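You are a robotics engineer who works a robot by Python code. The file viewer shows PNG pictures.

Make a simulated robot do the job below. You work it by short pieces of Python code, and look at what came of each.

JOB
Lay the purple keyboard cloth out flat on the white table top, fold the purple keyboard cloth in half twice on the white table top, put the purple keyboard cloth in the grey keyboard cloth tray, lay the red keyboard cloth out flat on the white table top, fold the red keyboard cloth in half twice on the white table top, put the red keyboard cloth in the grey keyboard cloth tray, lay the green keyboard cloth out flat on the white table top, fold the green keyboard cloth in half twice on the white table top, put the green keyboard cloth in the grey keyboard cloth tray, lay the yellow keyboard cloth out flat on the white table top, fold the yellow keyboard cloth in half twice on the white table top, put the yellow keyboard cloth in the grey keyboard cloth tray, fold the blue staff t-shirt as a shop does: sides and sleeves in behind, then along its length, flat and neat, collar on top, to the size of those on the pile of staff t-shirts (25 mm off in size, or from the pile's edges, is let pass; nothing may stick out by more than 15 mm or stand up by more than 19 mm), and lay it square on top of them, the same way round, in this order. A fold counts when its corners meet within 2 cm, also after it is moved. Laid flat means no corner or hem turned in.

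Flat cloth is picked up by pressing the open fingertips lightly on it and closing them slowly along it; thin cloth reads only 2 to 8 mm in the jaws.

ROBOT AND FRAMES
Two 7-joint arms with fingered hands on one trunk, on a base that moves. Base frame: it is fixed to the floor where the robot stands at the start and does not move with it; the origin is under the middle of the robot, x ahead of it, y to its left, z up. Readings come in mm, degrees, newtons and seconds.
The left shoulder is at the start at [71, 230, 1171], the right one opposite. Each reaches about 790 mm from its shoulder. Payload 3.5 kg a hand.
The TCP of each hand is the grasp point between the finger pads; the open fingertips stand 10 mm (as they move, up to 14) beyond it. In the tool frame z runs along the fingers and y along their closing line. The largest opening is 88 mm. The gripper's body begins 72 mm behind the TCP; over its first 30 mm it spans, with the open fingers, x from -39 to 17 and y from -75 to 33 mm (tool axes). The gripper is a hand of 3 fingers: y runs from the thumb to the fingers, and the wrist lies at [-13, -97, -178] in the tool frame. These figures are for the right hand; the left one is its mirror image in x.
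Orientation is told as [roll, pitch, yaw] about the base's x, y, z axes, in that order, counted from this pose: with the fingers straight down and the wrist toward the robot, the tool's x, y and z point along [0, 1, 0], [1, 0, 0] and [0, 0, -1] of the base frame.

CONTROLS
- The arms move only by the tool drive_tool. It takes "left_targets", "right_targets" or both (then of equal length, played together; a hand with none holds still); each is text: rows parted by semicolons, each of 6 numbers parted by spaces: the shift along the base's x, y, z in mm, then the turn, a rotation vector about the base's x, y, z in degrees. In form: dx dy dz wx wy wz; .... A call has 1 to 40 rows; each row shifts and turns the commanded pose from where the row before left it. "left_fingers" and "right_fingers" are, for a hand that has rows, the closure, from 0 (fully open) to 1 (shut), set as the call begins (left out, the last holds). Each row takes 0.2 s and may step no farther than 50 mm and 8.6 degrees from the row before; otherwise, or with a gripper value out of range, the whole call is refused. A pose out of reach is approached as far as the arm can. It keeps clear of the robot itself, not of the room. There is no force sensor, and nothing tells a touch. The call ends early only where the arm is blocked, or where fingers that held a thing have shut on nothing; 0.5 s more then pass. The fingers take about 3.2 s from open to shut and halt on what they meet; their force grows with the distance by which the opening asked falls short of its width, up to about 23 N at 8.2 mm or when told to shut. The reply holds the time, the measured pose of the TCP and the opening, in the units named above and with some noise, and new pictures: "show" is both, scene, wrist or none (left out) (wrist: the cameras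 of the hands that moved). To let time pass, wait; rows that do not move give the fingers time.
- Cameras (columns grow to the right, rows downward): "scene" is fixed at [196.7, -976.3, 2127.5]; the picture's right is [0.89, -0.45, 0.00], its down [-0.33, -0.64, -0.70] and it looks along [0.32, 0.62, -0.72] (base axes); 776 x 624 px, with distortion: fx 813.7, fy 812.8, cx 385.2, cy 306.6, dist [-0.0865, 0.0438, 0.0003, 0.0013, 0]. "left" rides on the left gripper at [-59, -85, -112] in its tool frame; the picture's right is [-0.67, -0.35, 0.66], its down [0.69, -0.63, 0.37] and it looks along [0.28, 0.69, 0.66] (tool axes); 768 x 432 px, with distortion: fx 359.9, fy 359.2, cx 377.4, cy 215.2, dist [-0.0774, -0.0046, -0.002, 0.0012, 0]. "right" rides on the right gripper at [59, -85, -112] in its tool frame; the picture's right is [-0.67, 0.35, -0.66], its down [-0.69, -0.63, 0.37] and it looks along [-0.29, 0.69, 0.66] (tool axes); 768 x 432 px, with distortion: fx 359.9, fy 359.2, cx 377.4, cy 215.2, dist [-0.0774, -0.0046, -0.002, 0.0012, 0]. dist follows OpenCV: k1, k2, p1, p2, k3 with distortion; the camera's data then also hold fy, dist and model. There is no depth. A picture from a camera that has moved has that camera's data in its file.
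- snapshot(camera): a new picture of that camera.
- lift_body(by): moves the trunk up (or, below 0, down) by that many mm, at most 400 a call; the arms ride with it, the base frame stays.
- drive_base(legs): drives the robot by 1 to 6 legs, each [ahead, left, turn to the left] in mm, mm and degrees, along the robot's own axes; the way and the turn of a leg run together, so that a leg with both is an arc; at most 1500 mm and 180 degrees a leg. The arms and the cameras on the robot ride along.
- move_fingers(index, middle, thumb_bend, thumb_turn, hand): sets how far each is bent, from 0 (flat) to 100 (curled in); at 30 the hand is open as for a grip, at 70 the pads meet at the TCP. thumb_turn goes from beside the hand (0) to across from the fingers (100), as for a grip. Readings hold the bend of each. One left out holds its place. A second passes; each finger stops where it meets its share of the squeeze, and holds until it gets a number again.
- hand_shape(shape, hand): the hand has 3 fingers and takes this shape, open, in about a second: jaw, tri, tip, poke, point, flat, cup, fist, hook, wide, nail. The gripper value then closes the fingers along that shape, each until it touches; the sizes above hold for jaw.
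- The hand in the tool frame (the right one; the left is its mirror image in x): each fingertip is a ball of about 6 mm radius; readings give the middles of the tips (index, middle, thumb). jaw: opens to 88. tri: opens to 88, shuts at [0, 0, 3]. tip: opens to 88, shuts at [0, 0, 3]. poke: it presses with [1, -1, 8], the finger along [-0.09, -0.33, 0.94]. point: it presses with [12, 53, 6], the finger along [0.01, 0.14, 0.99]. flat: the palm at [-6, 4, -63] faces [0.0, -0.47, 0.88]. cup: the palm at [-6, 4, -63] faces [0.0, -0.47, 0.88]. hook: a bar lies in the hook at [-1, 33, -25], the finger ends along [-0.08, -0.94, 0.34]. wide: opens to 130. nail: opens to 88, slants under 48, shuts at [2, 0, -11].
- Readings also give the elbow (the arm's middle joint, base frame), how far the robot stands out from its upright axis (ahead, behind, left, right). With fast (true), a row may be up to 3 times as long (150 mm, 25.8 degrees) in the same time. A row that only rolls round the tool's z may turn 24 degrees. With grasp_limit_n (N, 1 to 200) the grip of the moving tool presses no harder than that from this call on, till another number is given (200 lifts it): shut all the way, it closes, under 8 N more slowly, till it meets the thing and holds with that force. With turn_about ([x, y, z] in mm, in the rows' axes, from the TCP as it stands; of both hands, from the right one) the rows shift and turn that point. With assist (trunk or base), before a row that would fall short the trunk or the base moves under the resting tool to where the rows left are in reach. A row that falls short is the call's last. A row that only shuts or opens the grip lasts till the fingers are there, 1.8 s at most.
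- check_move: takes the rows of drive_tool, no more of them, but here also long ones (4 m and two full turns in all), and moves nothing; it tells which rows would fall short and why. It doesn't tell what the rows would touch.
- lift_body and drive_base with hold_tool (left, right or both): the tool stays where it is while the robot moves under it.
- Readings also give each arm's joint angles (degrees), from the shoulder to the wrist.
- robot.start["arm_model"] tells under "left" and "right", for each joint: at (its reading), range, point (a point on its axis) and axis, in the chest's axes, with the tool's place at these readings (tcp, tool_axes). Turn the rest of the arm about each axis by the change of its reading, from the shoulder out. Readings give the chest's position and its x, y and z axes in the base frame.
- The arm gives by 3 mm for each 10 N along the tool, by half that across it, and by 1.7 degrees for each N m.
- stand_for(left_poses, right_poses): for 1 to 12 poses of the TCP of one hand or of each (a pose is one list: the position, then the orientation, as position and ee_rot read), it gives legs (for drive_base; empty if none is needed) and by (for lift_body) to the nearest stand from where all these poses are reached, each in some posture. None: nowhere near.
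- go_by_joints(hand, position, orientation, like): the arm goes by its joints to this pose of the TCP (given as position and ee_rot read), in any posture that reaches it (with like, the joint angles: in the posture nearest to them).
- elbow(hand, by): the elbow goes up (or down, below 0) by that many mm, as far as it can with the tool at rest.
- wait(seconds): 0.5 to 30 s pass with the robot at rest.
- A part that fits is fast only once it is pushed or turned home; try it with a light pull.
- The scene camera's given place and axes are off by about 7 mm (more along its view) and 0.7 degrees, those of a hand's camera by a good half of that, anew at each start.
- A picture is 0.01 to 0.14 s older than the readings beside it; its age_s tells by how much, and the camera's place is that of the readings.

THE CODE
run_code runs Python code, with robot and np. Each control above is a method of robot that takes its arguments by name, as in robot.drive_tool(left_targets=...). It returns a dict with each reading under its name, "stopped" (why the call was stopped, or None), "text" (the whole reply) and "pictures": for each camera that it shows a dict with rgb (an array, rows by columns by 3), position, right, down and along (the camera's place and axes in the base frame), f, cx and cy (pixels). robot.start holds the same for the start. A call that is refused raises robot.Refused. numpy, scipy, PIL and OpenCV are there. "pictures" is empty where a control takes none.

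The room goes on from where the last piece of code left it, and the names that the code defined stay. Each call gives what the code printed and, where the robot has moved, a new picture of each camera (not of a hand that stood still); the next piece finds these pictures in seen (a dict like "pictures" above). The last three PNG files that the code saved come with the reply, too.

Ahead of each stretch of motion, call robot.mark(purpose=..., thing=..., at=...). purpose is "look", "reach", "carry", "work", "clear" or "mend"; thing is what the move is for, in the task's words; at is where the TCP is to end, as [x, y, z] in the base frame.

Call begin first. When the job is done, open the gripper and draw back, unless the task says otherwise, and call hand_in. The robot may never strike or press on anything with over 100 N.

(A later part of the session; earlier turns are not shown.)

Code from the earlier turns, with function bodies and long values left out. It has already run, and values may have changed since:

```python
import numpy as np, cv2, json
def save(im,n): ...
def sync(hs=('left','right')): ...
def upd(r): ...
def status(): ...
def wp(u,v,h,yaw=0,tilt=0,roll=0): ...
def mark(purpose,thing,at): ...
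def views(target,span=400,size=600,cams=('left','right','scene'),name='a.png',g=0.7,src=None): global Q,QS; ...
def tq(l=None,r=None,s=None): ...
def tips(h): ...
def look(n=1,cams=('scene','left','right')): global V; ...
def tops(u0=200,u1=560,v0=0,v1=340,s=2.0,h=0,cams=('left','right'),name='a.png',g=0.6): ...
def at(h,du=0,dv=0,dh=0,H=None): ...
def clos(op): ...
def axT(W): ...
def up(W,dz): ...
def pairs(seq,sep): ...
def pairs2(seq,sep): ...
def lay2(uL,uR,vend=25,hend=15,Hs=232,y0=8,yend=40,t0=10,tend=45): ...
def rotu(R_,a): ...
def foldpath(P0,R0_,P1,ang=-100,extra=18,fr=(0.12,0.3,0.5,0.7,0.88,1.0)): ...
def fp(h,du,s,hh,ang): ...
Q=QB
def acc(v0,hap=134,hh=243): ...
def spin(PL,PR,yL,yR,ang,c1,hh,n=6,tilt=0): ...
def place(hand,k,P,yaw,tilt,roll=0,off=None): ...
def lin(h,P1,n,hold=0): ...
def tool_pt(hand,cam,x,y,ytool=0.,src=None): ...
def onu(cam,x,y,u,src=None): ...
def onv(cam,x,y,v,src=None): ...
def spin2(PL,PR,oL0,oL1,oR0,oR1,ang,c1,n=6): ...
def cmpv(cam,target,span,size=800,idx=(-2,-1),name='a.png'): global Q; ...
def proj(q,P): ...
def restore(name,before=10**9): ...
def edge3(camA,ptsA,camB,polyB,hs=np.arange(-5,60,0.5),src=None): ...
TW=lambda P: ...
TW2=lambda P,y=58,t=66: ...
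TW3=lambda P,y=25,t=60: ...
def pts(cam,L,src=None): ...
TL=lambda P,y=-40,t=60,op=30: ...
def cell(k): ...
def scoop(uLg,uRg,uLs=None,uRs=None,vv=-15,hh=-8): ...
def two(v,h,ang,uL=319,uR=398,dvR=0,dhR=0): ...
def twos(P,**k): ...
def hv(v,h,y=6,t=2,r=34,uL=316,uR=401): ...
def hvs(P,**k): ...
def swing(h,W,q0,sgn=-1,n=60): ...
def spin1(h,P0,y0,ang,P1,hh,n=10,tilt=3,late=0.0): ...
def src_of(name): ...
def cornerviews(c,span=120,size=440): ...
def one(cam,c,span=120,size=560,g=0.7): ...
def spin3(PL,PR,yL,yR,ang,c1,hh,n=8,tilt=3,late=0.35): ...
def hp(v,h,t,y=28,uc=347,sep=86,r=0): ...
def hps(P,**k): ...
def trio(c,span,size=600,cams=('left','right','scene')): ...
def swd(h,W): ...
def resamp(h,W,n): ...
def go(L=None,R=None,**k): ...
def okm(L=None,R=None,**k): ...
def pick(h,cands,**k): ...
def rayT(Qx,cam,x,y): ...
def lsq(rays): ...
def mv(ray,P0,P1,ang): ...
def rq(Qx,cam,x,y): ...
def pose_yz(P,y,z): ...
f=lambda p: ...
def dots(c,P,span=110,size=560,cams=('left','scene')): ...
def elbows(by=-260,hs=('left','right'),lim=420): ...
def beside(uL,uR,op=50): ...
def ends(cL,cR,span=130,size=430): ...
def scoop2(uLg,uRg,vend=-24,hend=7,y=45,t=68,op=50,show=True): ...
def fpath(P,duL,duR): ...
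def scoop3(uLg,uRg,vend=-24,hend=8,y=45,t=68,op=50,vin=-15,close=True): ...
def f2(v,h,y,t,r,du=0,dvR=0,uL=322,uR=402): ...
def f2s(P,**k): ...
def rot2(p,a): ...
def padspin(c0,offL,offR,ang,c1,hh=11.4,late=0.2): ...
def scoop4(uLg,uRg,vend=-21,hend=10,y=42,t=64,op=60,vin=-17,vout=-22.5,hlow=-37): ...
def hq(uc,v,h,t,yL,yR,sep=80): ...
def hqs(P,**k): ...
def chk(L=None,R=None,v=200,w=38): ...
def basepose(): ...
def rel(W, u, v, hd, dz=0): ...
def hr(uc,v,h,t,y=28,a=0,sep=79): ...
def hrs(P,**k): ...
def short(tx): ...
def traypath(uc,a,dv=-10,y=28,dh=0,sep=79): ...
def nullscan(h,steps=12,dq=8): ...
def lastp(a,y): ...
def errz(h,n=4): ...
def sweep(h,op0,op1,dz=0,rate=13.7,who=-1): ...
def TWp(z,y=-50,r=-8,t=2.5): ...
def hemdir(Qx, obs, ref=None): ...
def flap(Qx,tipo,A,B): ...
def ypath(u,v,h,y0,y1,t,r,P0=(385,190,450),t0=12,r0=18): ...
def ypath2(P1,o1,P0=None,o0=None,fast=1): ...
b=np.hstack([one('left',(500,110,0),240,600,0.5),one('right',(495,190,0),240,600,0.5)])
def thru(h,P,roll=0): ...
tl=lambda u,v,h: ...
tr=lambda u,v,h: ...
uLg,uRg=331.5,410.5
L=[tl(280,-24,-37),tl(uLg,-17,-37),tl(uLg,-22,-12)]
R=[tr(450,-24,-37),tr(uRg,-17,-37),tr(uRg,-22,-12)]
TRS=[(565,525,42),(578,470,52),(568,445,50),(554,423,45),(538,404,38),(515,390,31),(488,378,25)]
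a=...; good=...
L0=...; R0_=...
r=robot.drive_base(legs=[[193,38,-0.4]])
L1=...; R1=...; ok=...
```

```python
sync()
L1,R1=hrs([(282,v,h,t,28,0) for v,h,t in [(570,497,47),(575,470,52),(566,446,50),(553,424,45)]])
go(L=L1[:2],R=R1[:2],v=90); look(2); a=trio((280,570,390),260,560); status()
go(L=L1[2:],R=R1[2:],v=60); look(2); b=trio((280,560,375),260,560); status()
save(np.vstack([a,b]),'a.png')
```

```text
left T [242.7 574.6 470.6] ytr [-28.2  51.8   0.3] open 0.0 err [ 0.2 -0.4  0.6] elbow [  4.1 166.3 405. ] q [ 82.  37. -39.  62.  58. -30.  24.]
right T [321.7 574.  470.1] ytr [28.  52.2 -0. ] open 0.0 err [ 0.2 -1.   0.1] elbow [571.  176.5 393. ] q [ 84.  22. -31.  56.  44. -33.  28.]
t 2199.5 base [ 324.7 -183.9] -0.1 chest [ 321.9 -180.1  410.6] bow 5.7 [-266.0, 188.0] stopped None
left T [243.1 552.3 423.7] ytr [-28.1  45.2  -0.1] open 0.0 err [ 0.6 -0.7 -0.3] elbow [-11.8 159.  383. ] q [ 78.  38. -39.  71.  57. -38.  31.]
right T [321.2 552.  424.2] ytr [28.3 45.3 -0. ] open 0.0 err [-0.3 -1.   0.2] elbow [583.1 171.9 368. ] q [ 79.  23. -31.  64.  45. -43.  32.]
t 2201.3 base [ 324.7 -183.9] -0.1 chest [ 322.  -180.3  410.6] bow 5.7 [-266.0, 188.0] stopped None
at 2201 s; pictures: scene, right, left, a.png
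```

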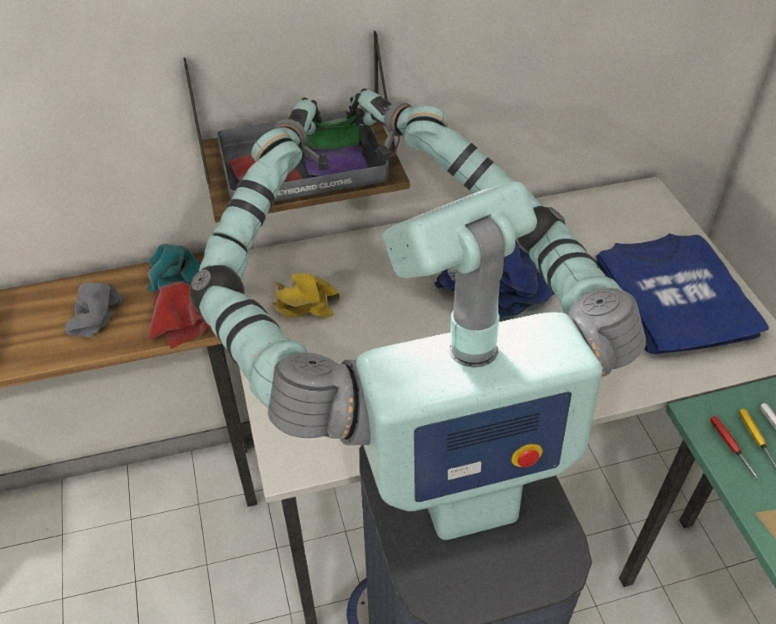

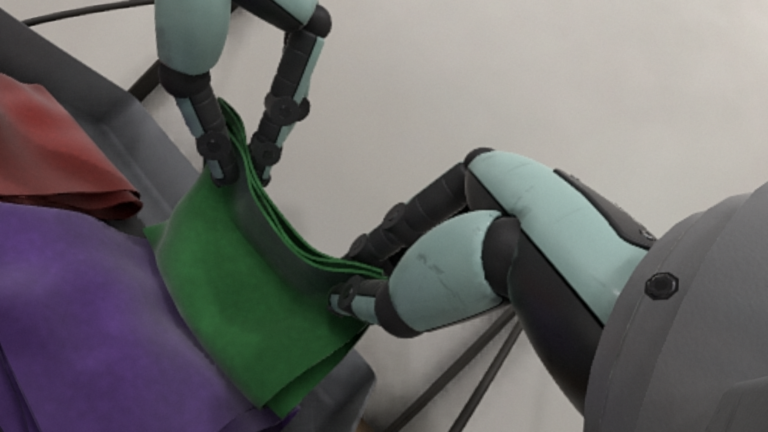

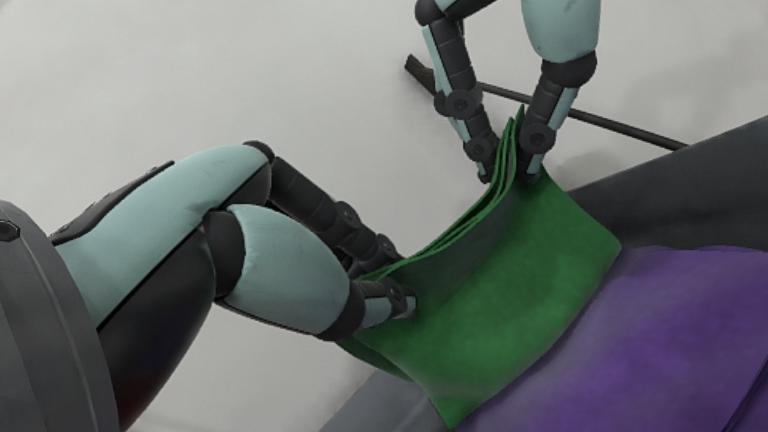

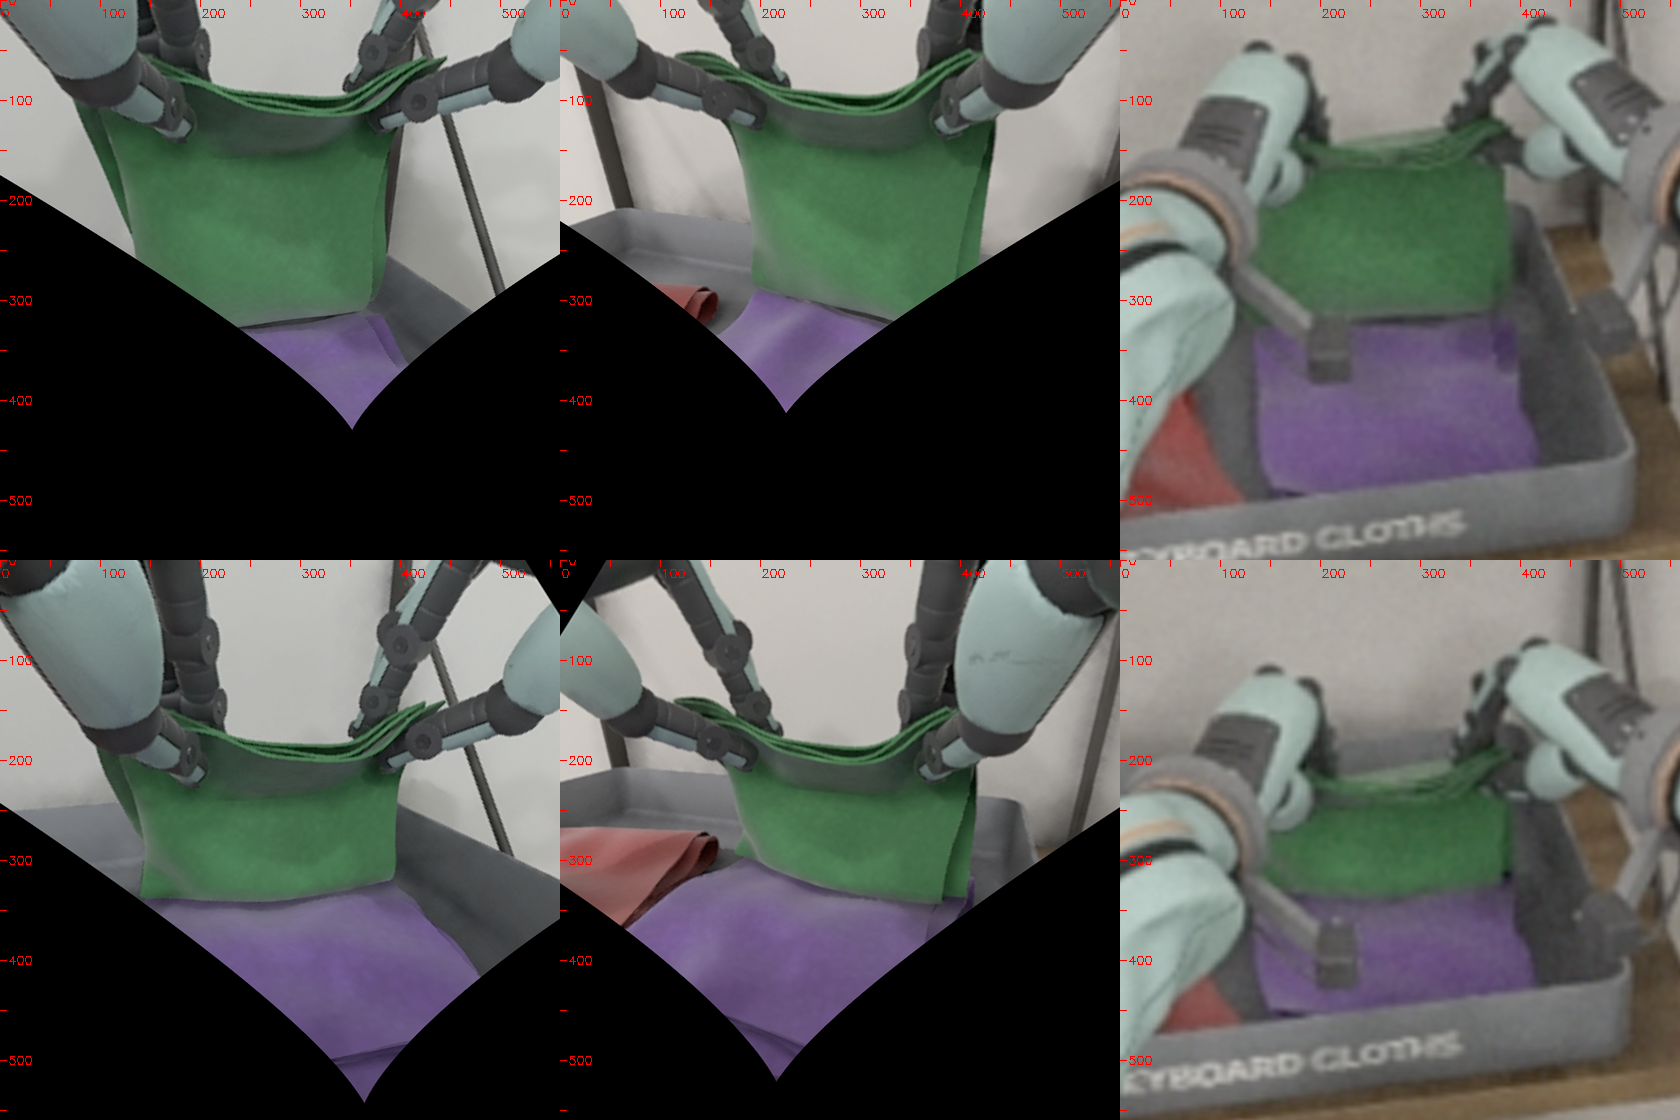

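```python
views((280,560,375),260,560,name='b.png')
print(tq(l=(393,320),r=(381,341)),tq(l=(140,336),r=(176,295)))
sync()
L1,R1=hrs([(282,v,h,t,28,0) for v,h,t in [(536,408,38),(513,394,31)]])
go(L=L1,R=R1,v=55); look(2); b=trio((280,550,365),240,590); status()
save(b,'a.png'); tops(170,390,430,660,3,350,cams=['scene'],name='b.png')
```

```text
(array([329. , 540.6, 359.7]), [3.1, 3.1]) (array([215.2, 569.3, 352.5]), [1.0, 1.0])
left T [243.3 512.7 394.2] ytr [-28.4  31.    0.1] open 0.0 err [ 0.8 -0.3  0.2] elbow [-26.4 155.9 401. ] q [ 80.  42. -44.  78.  69. -55.  38.]
right T [320.6 513.2 394.4] ytr [28.  30.9 -0. ] open 0.0 err [-0.9  0.2  0.4] elbow [591.4 171.6 375. ] q [ 80.  25. -34.  71.  57. -64.  40.]
t 2203.1 base [ 324.7 -183.9] -0.1 chest [ 321.9 -180.6  410.7] bow 5.7 [-266.0, 188.0] stopped None
at 2203 s; pictures: scene, right, left, a.png, b.png
```

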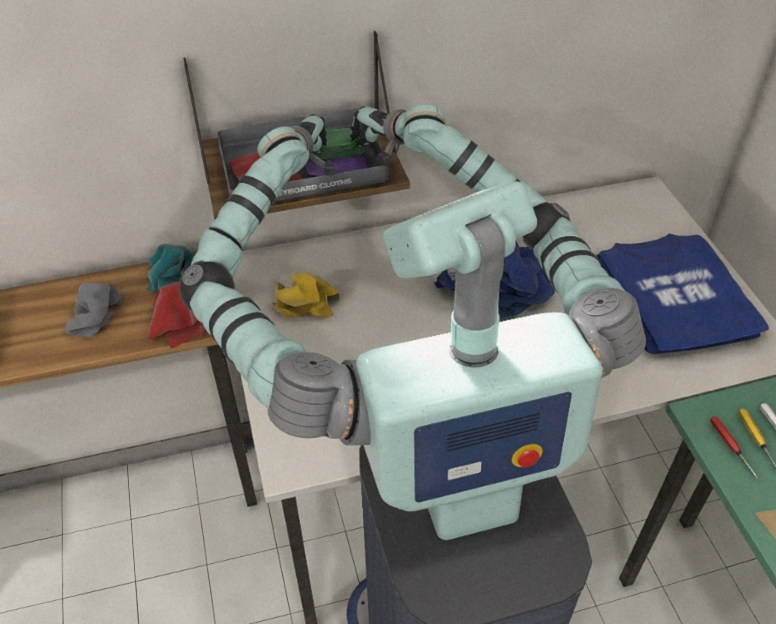

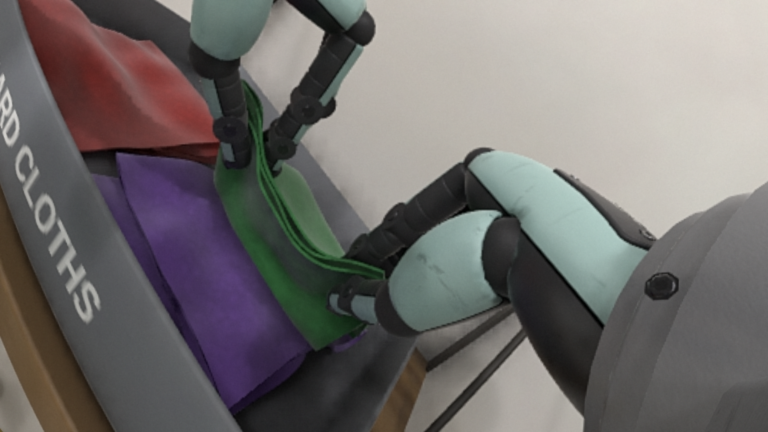

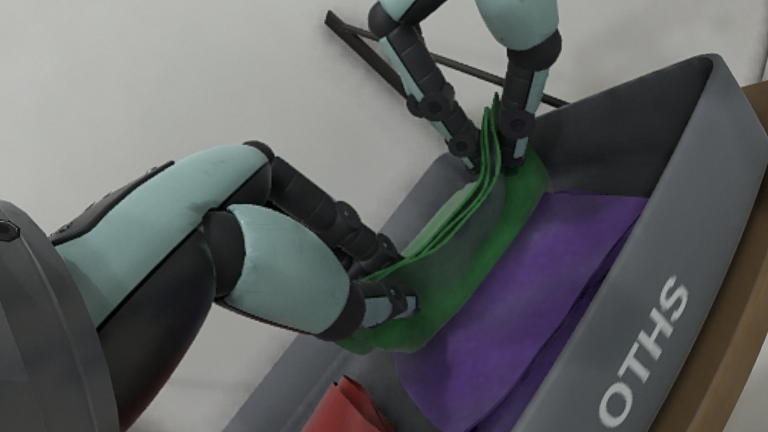

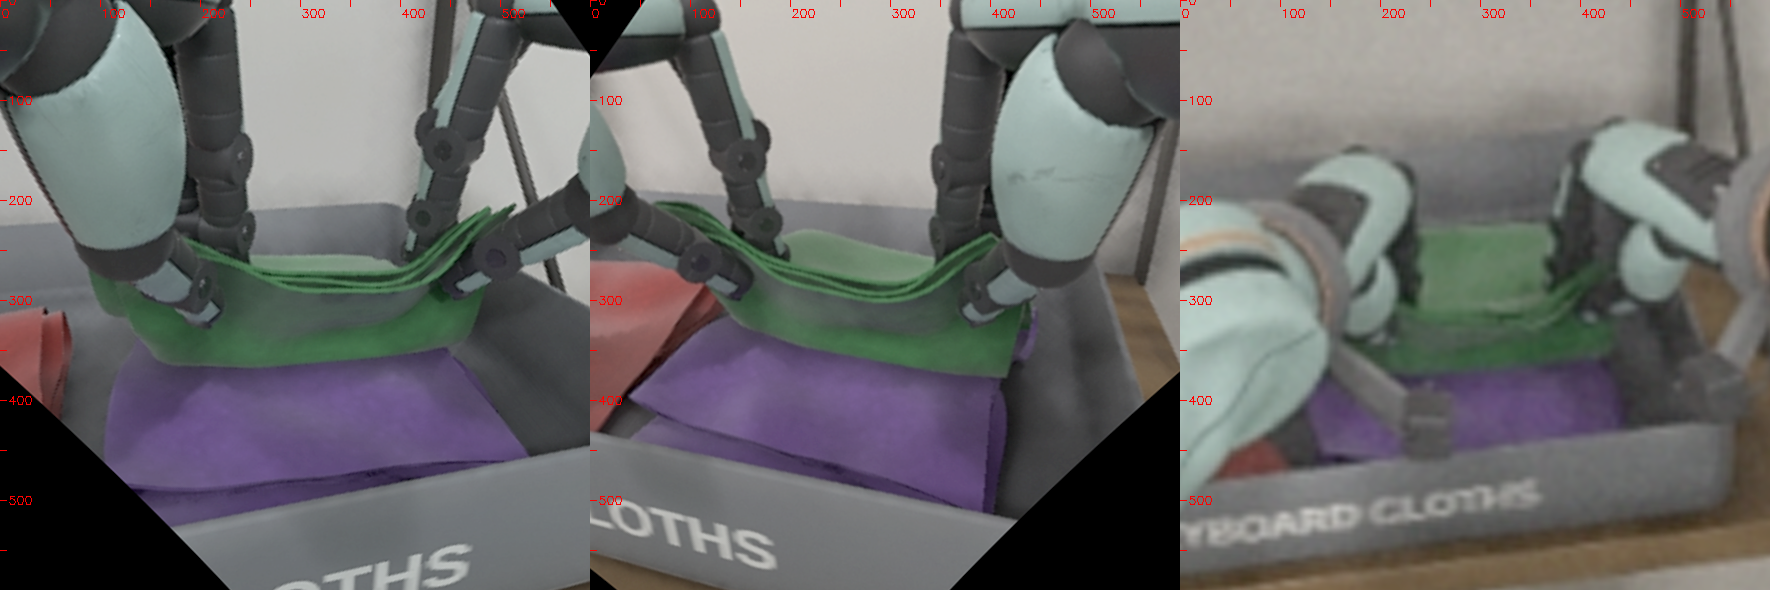

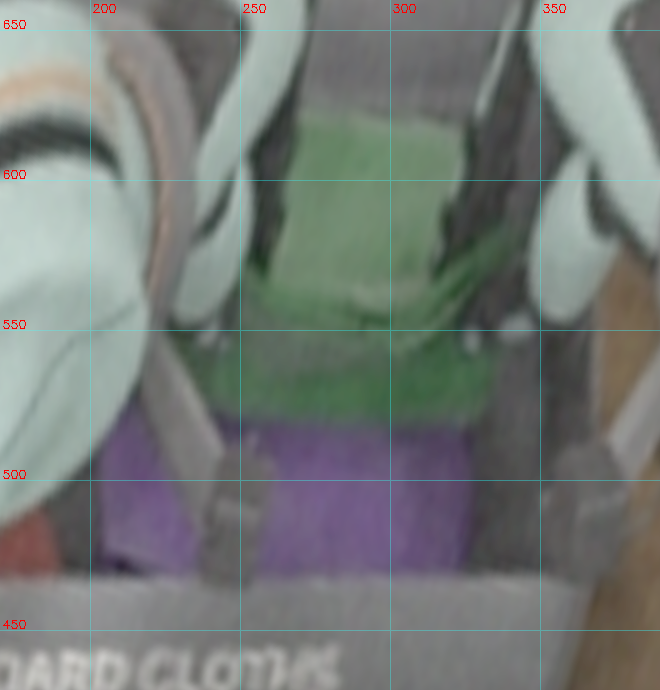

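```python
sync()
L1,R1=hrs([(281,v,h,t,28,0) for v,h,t in [(502,384,28),(494,375,25)]])
go(L=L1,R=R1,v=45); look(2); a=trio((280,535,360),240,590); status()
mark('clear','green keyboard cloth',(350,464,425))
go(L=at('left',0,0,4),R=at('right',0,0,4),lf=clos(22),rf=clos(22),v=20,hold=3)
look(2); b=trio((280,535,360),240,590); print(tips('left'),tips('right'))
save(np.vstack([a,b]),'a.png')
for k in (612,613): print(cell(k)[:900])
```

```text
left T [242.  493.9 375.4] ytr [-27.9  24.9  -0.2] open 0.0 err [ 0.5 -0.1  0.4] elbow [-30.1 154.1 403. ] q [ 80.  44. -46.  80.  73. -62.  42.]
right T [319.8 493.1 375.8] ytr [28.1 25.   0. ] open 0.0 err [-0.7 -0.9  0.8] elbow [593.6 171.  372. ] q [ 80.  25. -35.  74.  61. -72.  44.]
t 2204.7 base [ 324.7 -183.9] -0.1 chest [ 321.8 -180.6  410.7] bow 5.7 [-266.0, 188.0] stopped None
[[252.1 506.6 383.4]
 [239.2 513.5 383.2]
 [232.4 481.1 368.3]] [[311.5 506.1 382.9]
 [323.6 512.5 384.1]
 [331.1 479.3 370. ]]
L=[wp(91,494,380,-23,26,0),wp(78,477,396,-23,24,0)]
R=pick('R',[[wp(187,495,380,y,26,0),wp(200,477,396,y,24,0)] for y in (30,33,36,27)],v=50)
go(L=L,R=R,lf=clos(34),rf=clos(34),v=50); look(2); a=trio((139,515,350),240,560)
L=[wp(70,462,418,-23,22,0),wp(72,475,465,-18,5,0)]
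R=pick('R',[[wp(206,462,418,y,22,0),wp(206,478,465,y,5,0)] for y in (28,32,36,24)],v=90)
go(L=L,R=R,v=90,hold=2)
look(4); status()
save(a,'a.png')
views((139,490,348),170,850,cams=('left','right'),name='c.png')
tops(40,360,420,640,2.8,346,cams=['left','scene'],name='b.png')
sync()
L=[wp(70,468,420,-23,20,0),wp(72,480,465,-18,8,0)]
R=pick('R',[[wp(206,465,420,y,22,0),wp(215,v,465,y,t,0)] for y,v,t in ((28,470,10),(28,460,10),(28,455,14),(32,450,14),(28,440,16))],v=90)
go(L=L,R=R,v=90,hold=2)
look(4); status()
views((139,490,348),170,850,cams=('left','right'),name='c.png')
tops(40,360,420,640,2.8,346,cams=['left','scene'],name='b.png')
at 2207 s; pictures: scene, right, left, a.png
```

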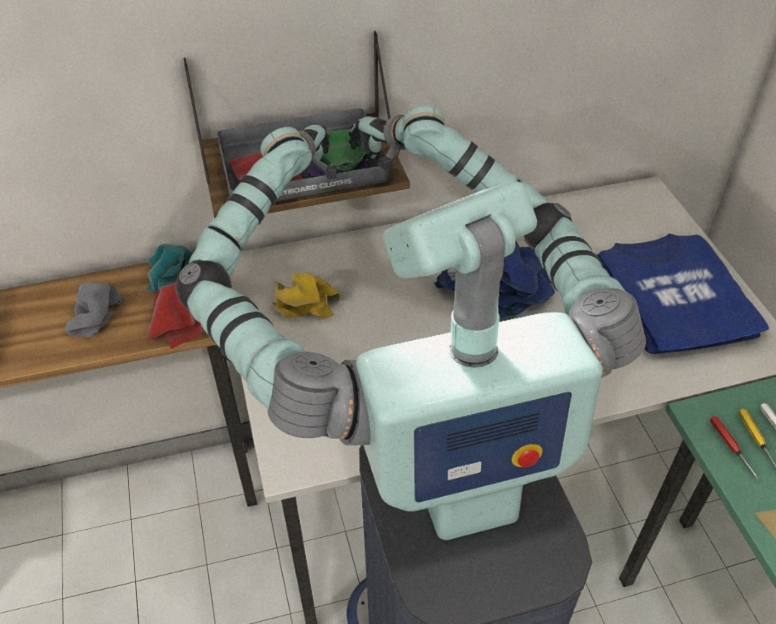

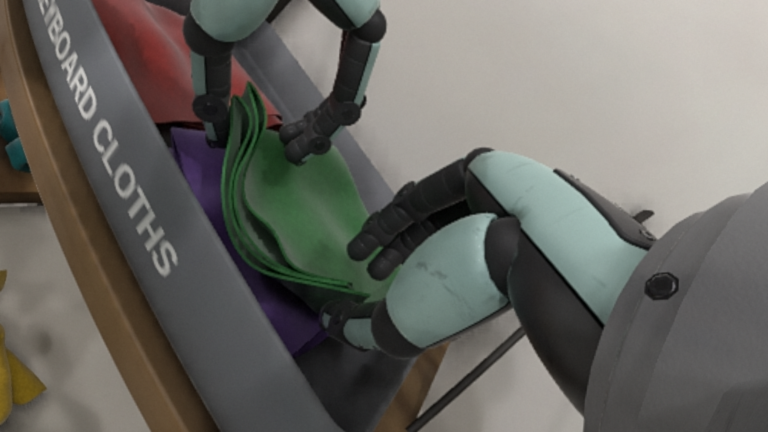

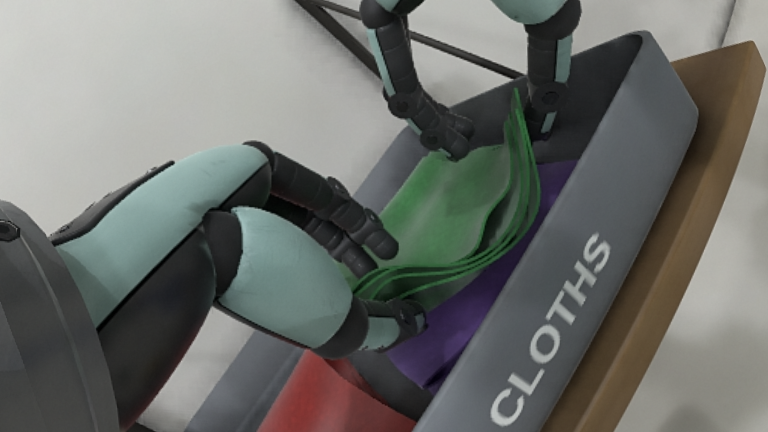

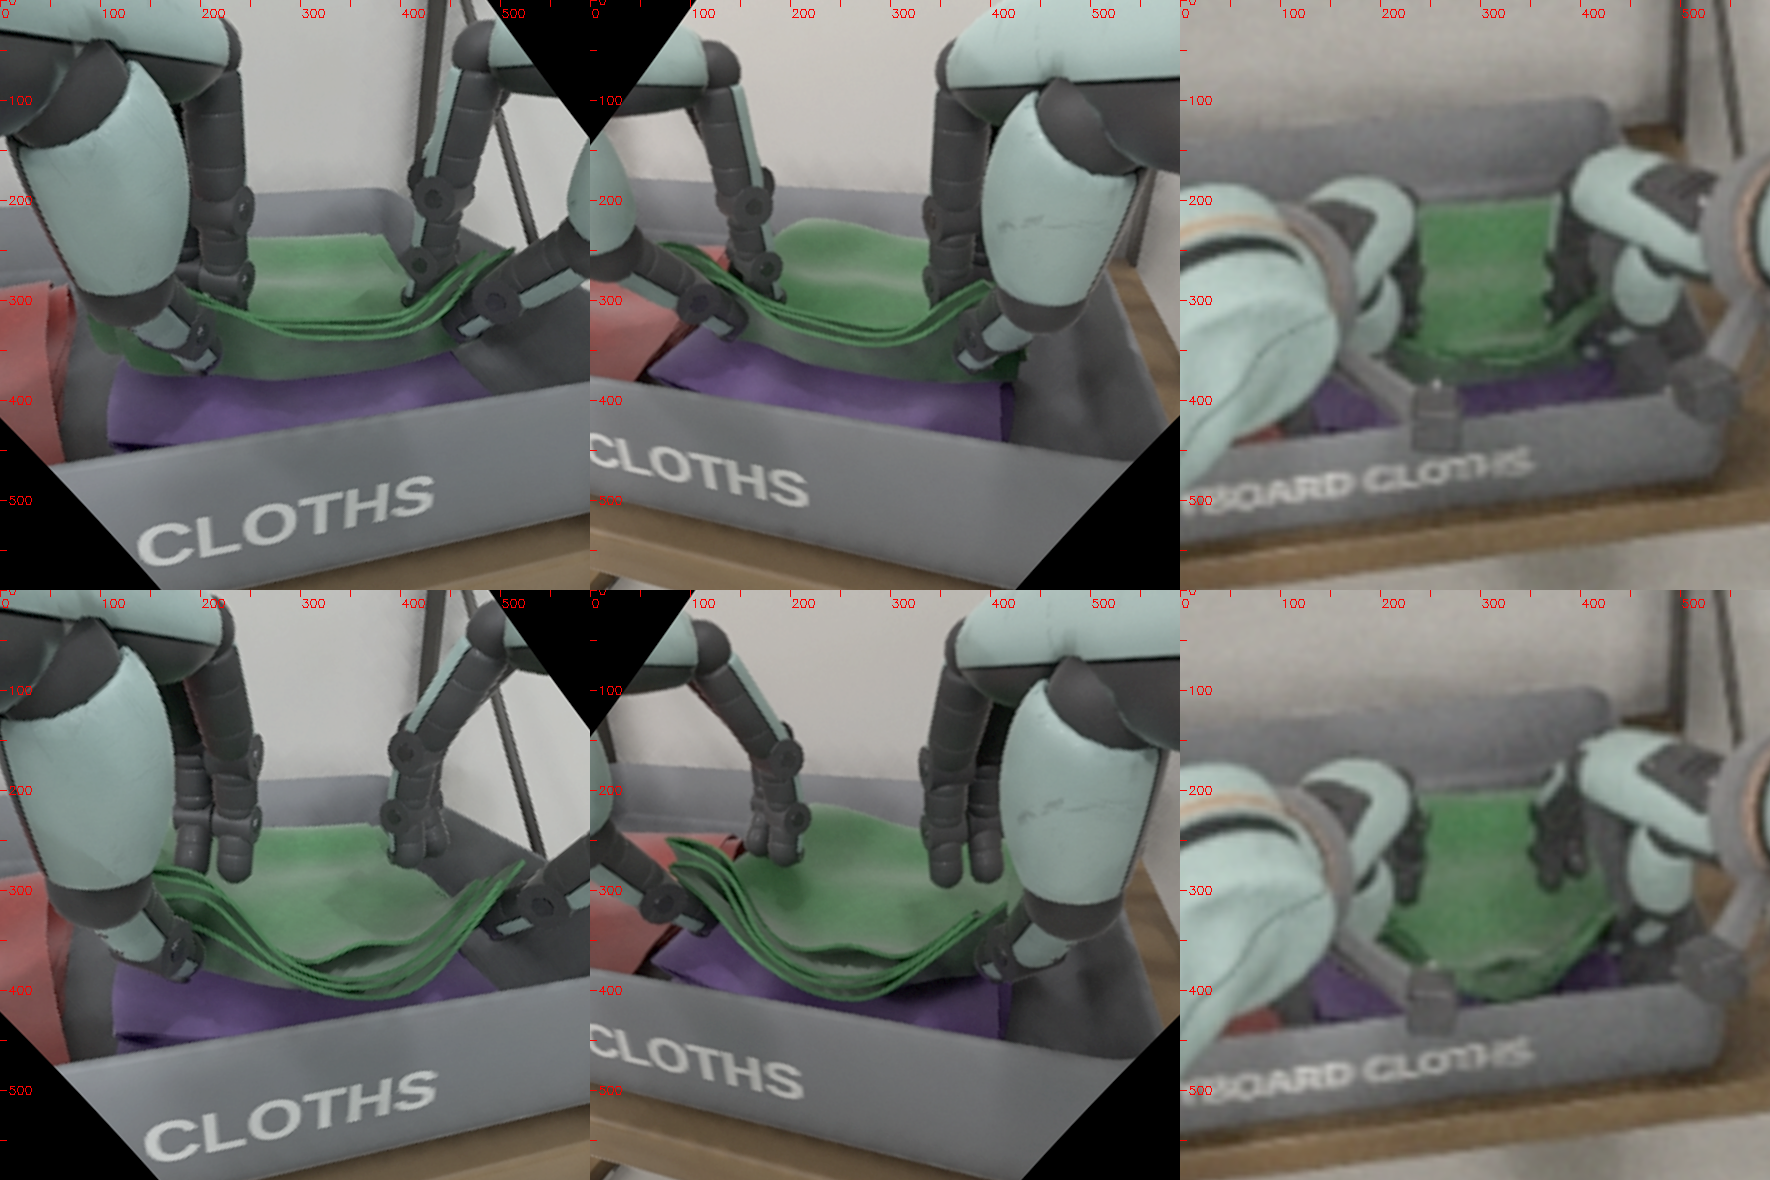

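```python
sync()
L=[wp(236,483,383,-28,24,0),wp(226,470,396,-28,23,0)]; R=[wp(326,483,385,28,24,0),wp(336,470,399,28,23,0)]
go(L=L,R=R,v=40); look(2); a=trio((280,515,355),240,590)
L=[wp(216,460,420,-26,20,0),wp(212,480,465,-20,6,0)]
R=pick('R',[[wp(344,460,422,y,20,0),wp(348,v,465,y-4,t,0)] for y,v,t in ((28,480,6),(28,470,10),(32,460,12),(32,450,14))],v=90)
go(L=L,R=R,v=90,hold=3,lf=clos(34),rf=clos(34))
look(4); status(); save(a,'a.png')
views((280,490,355),170,850,cams=('left','right'),name='c.png')
tops(180,380,430,640,2.9,352,cams=['left','right','scene'],name='b.png')
```

```text
left T [212.2 479.7 465. ] ytr [-20.    6.3   0.1] open 32.2 err [ 0.2 -0.3  0. ] elbow [ 16.3 161.7 499. ] q [101.  40. -49.  59.  98. -93.  47.]
right T [347.4 480.5 465.5] ytr [23.8  6.3  0.1] open 33.5 err [-0.6  0.5  0.5] elbow [546.3 172.4 485. ] q [101.  23. -33.  48.  84. -98.  44.]
t 2211.0 base [ 324.7 -183.9] -0.1 chest [ 322.  -180.4  410.7] bow 5.7 [-266.0, 188.0] stopped None
at 2211 s; pictures: scene, right, left, a.png, c.png, b.png
```

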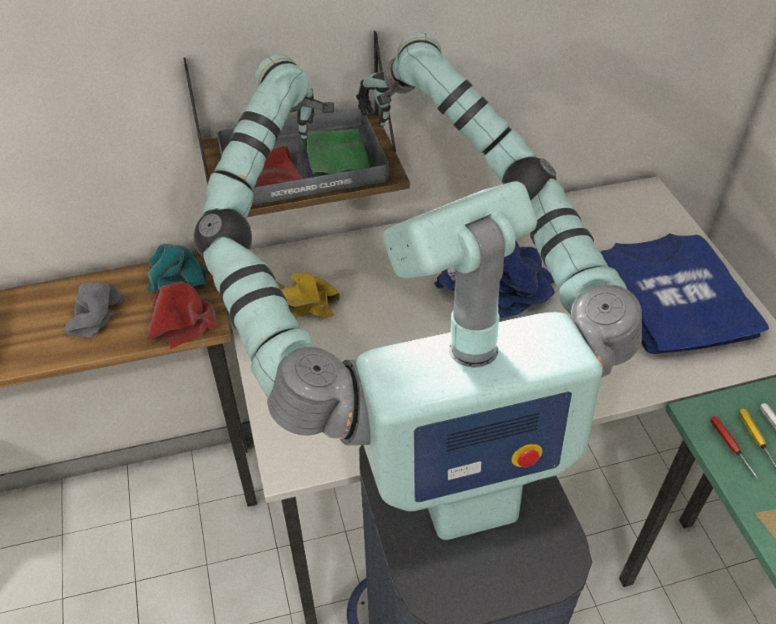

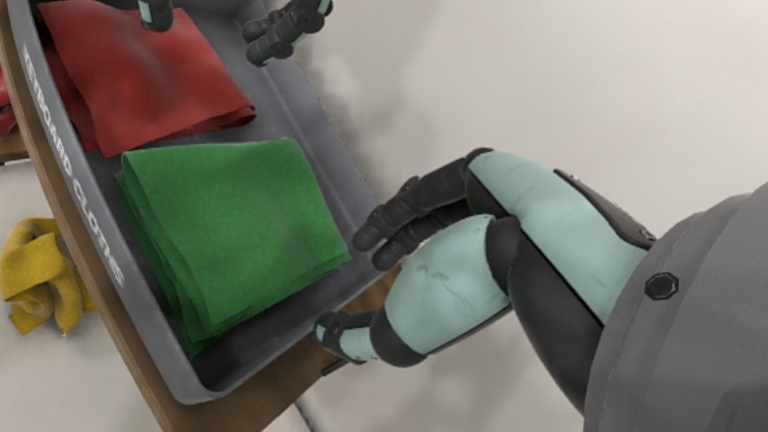

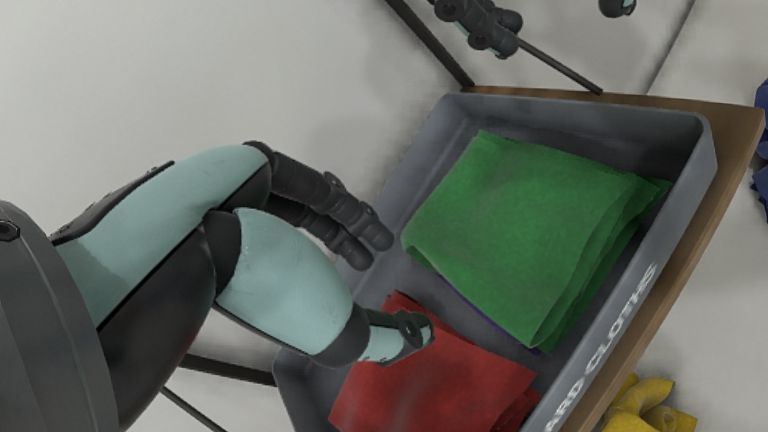

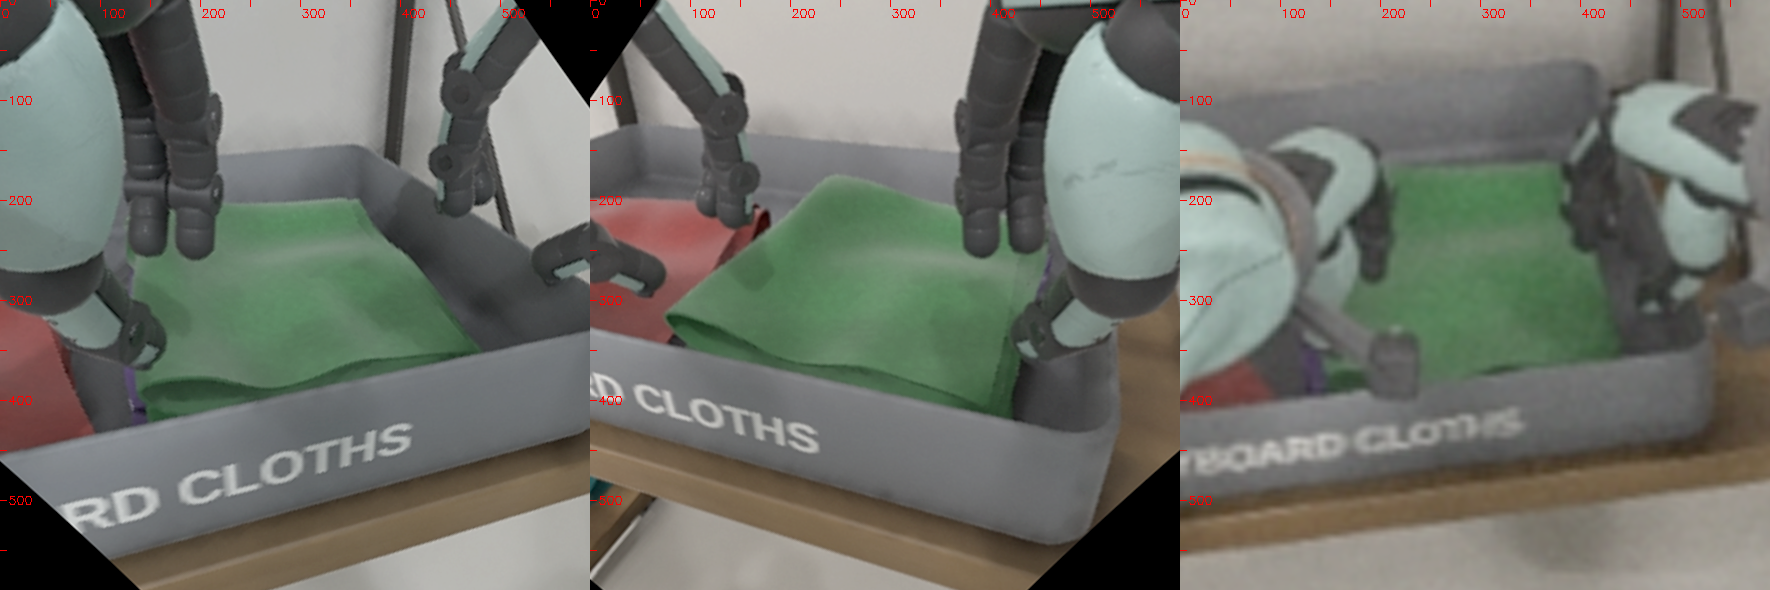

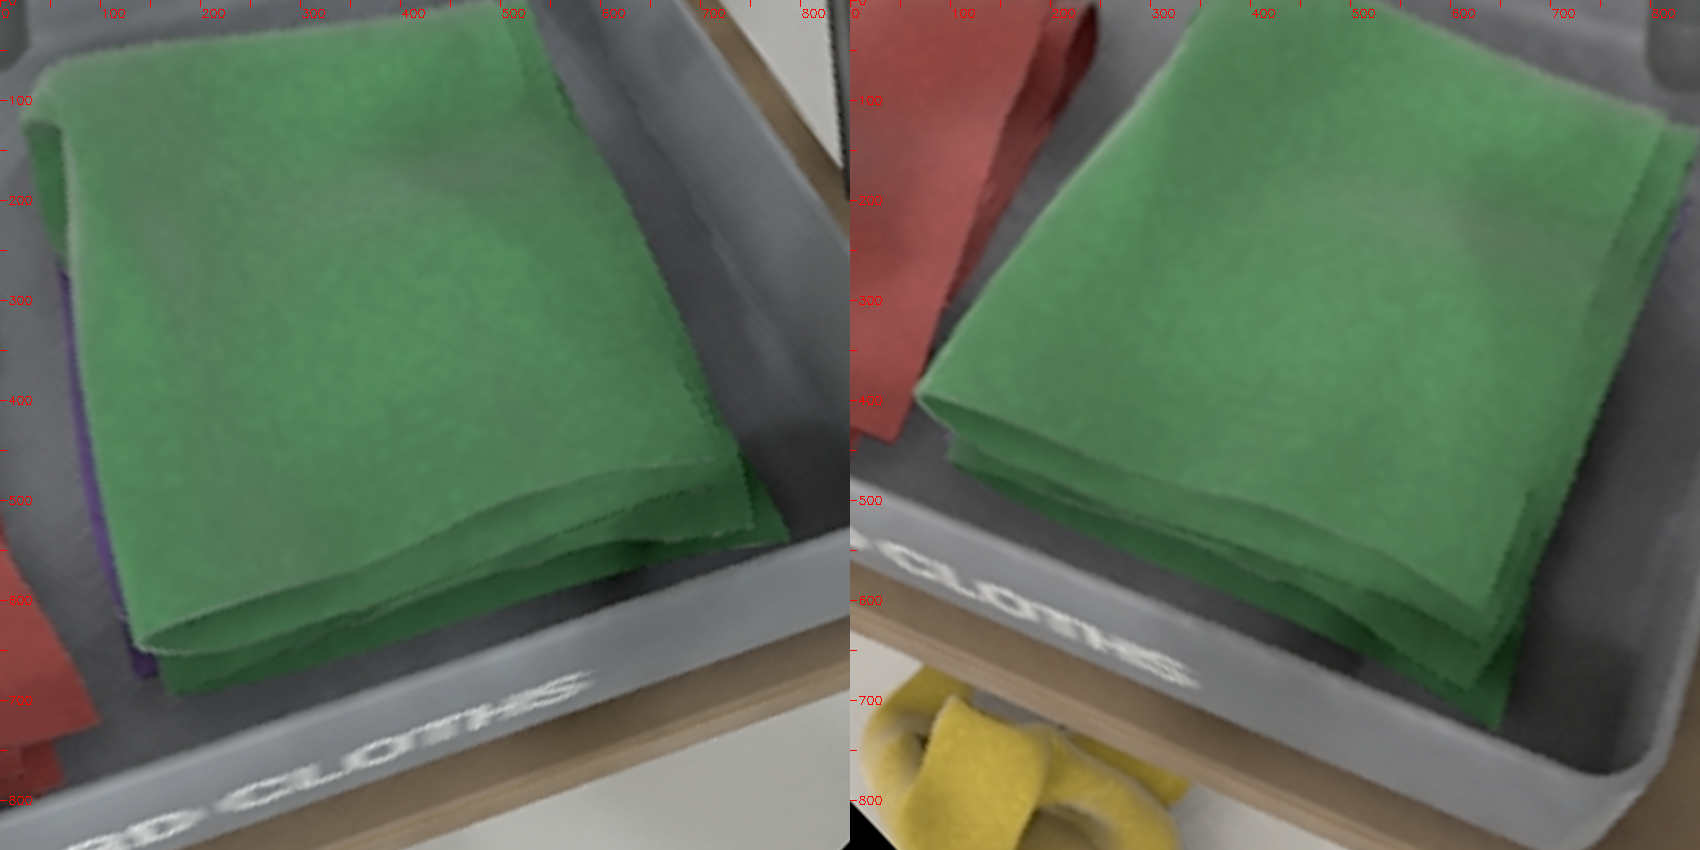

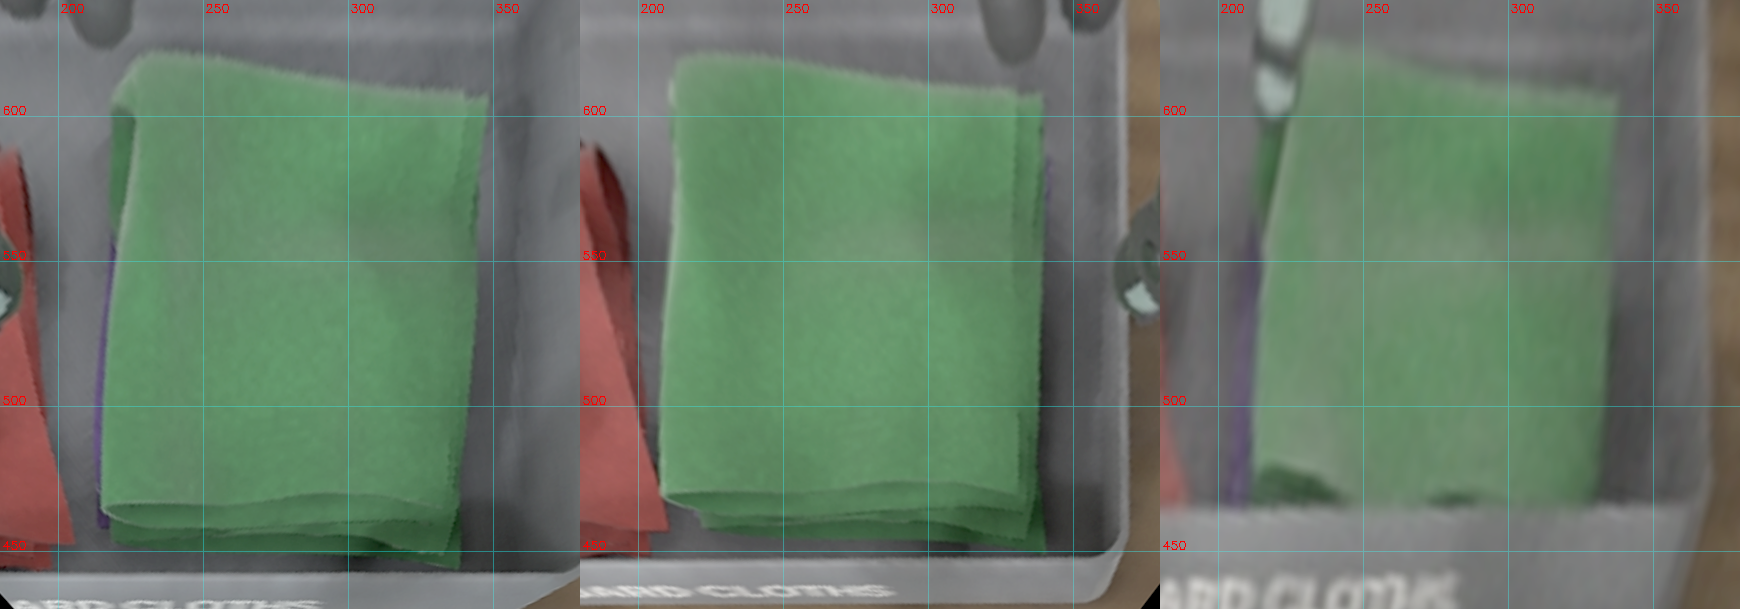

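```python
look(6)
views((330,458,348),60,800,cams=('left','right'),name='a.png',g=0.5); Qc=dict(Q)
views((220,462,350),60,800,cams=('left','right'),name='b.png',g=0.5); Qd=dict(Q)
views((280,490,355),170,850,cams=('left','right'),name='c.png')
for n,l,r in [('L4',(715,462),(638,612)),('L3',(735,487),(640,645)),('L2',(753,527),(622,688)),('L1',(790,541),(650,730)),('topc',(137,645),(68,393)),('lowc',(168,693),(98,462))]:
    print(n,tq(l=l,r=r))
import os; os.remove('c.png') if os.path.exists('c.png') else None
```

```text
L4 (array([331.9, 466.3, 353.9]), [2.6, 2.6])
L3 (array([334.2, 461.2, 351.3]), [2.8, 2.8])
L2 (array([333.9, 452.5, 350.3]), [2.9, 2.9])
L1 (array([341.1, 448.7, 346.2]), [2.8, 2.8])
topc (array([216.2, 461.4, 364.1]), [2.1, 2.1])
lowc (array([217.3, 460.7, 340. ]), [1.8, 1.8])
at 2211 s; pictures: a.png, b.png
```

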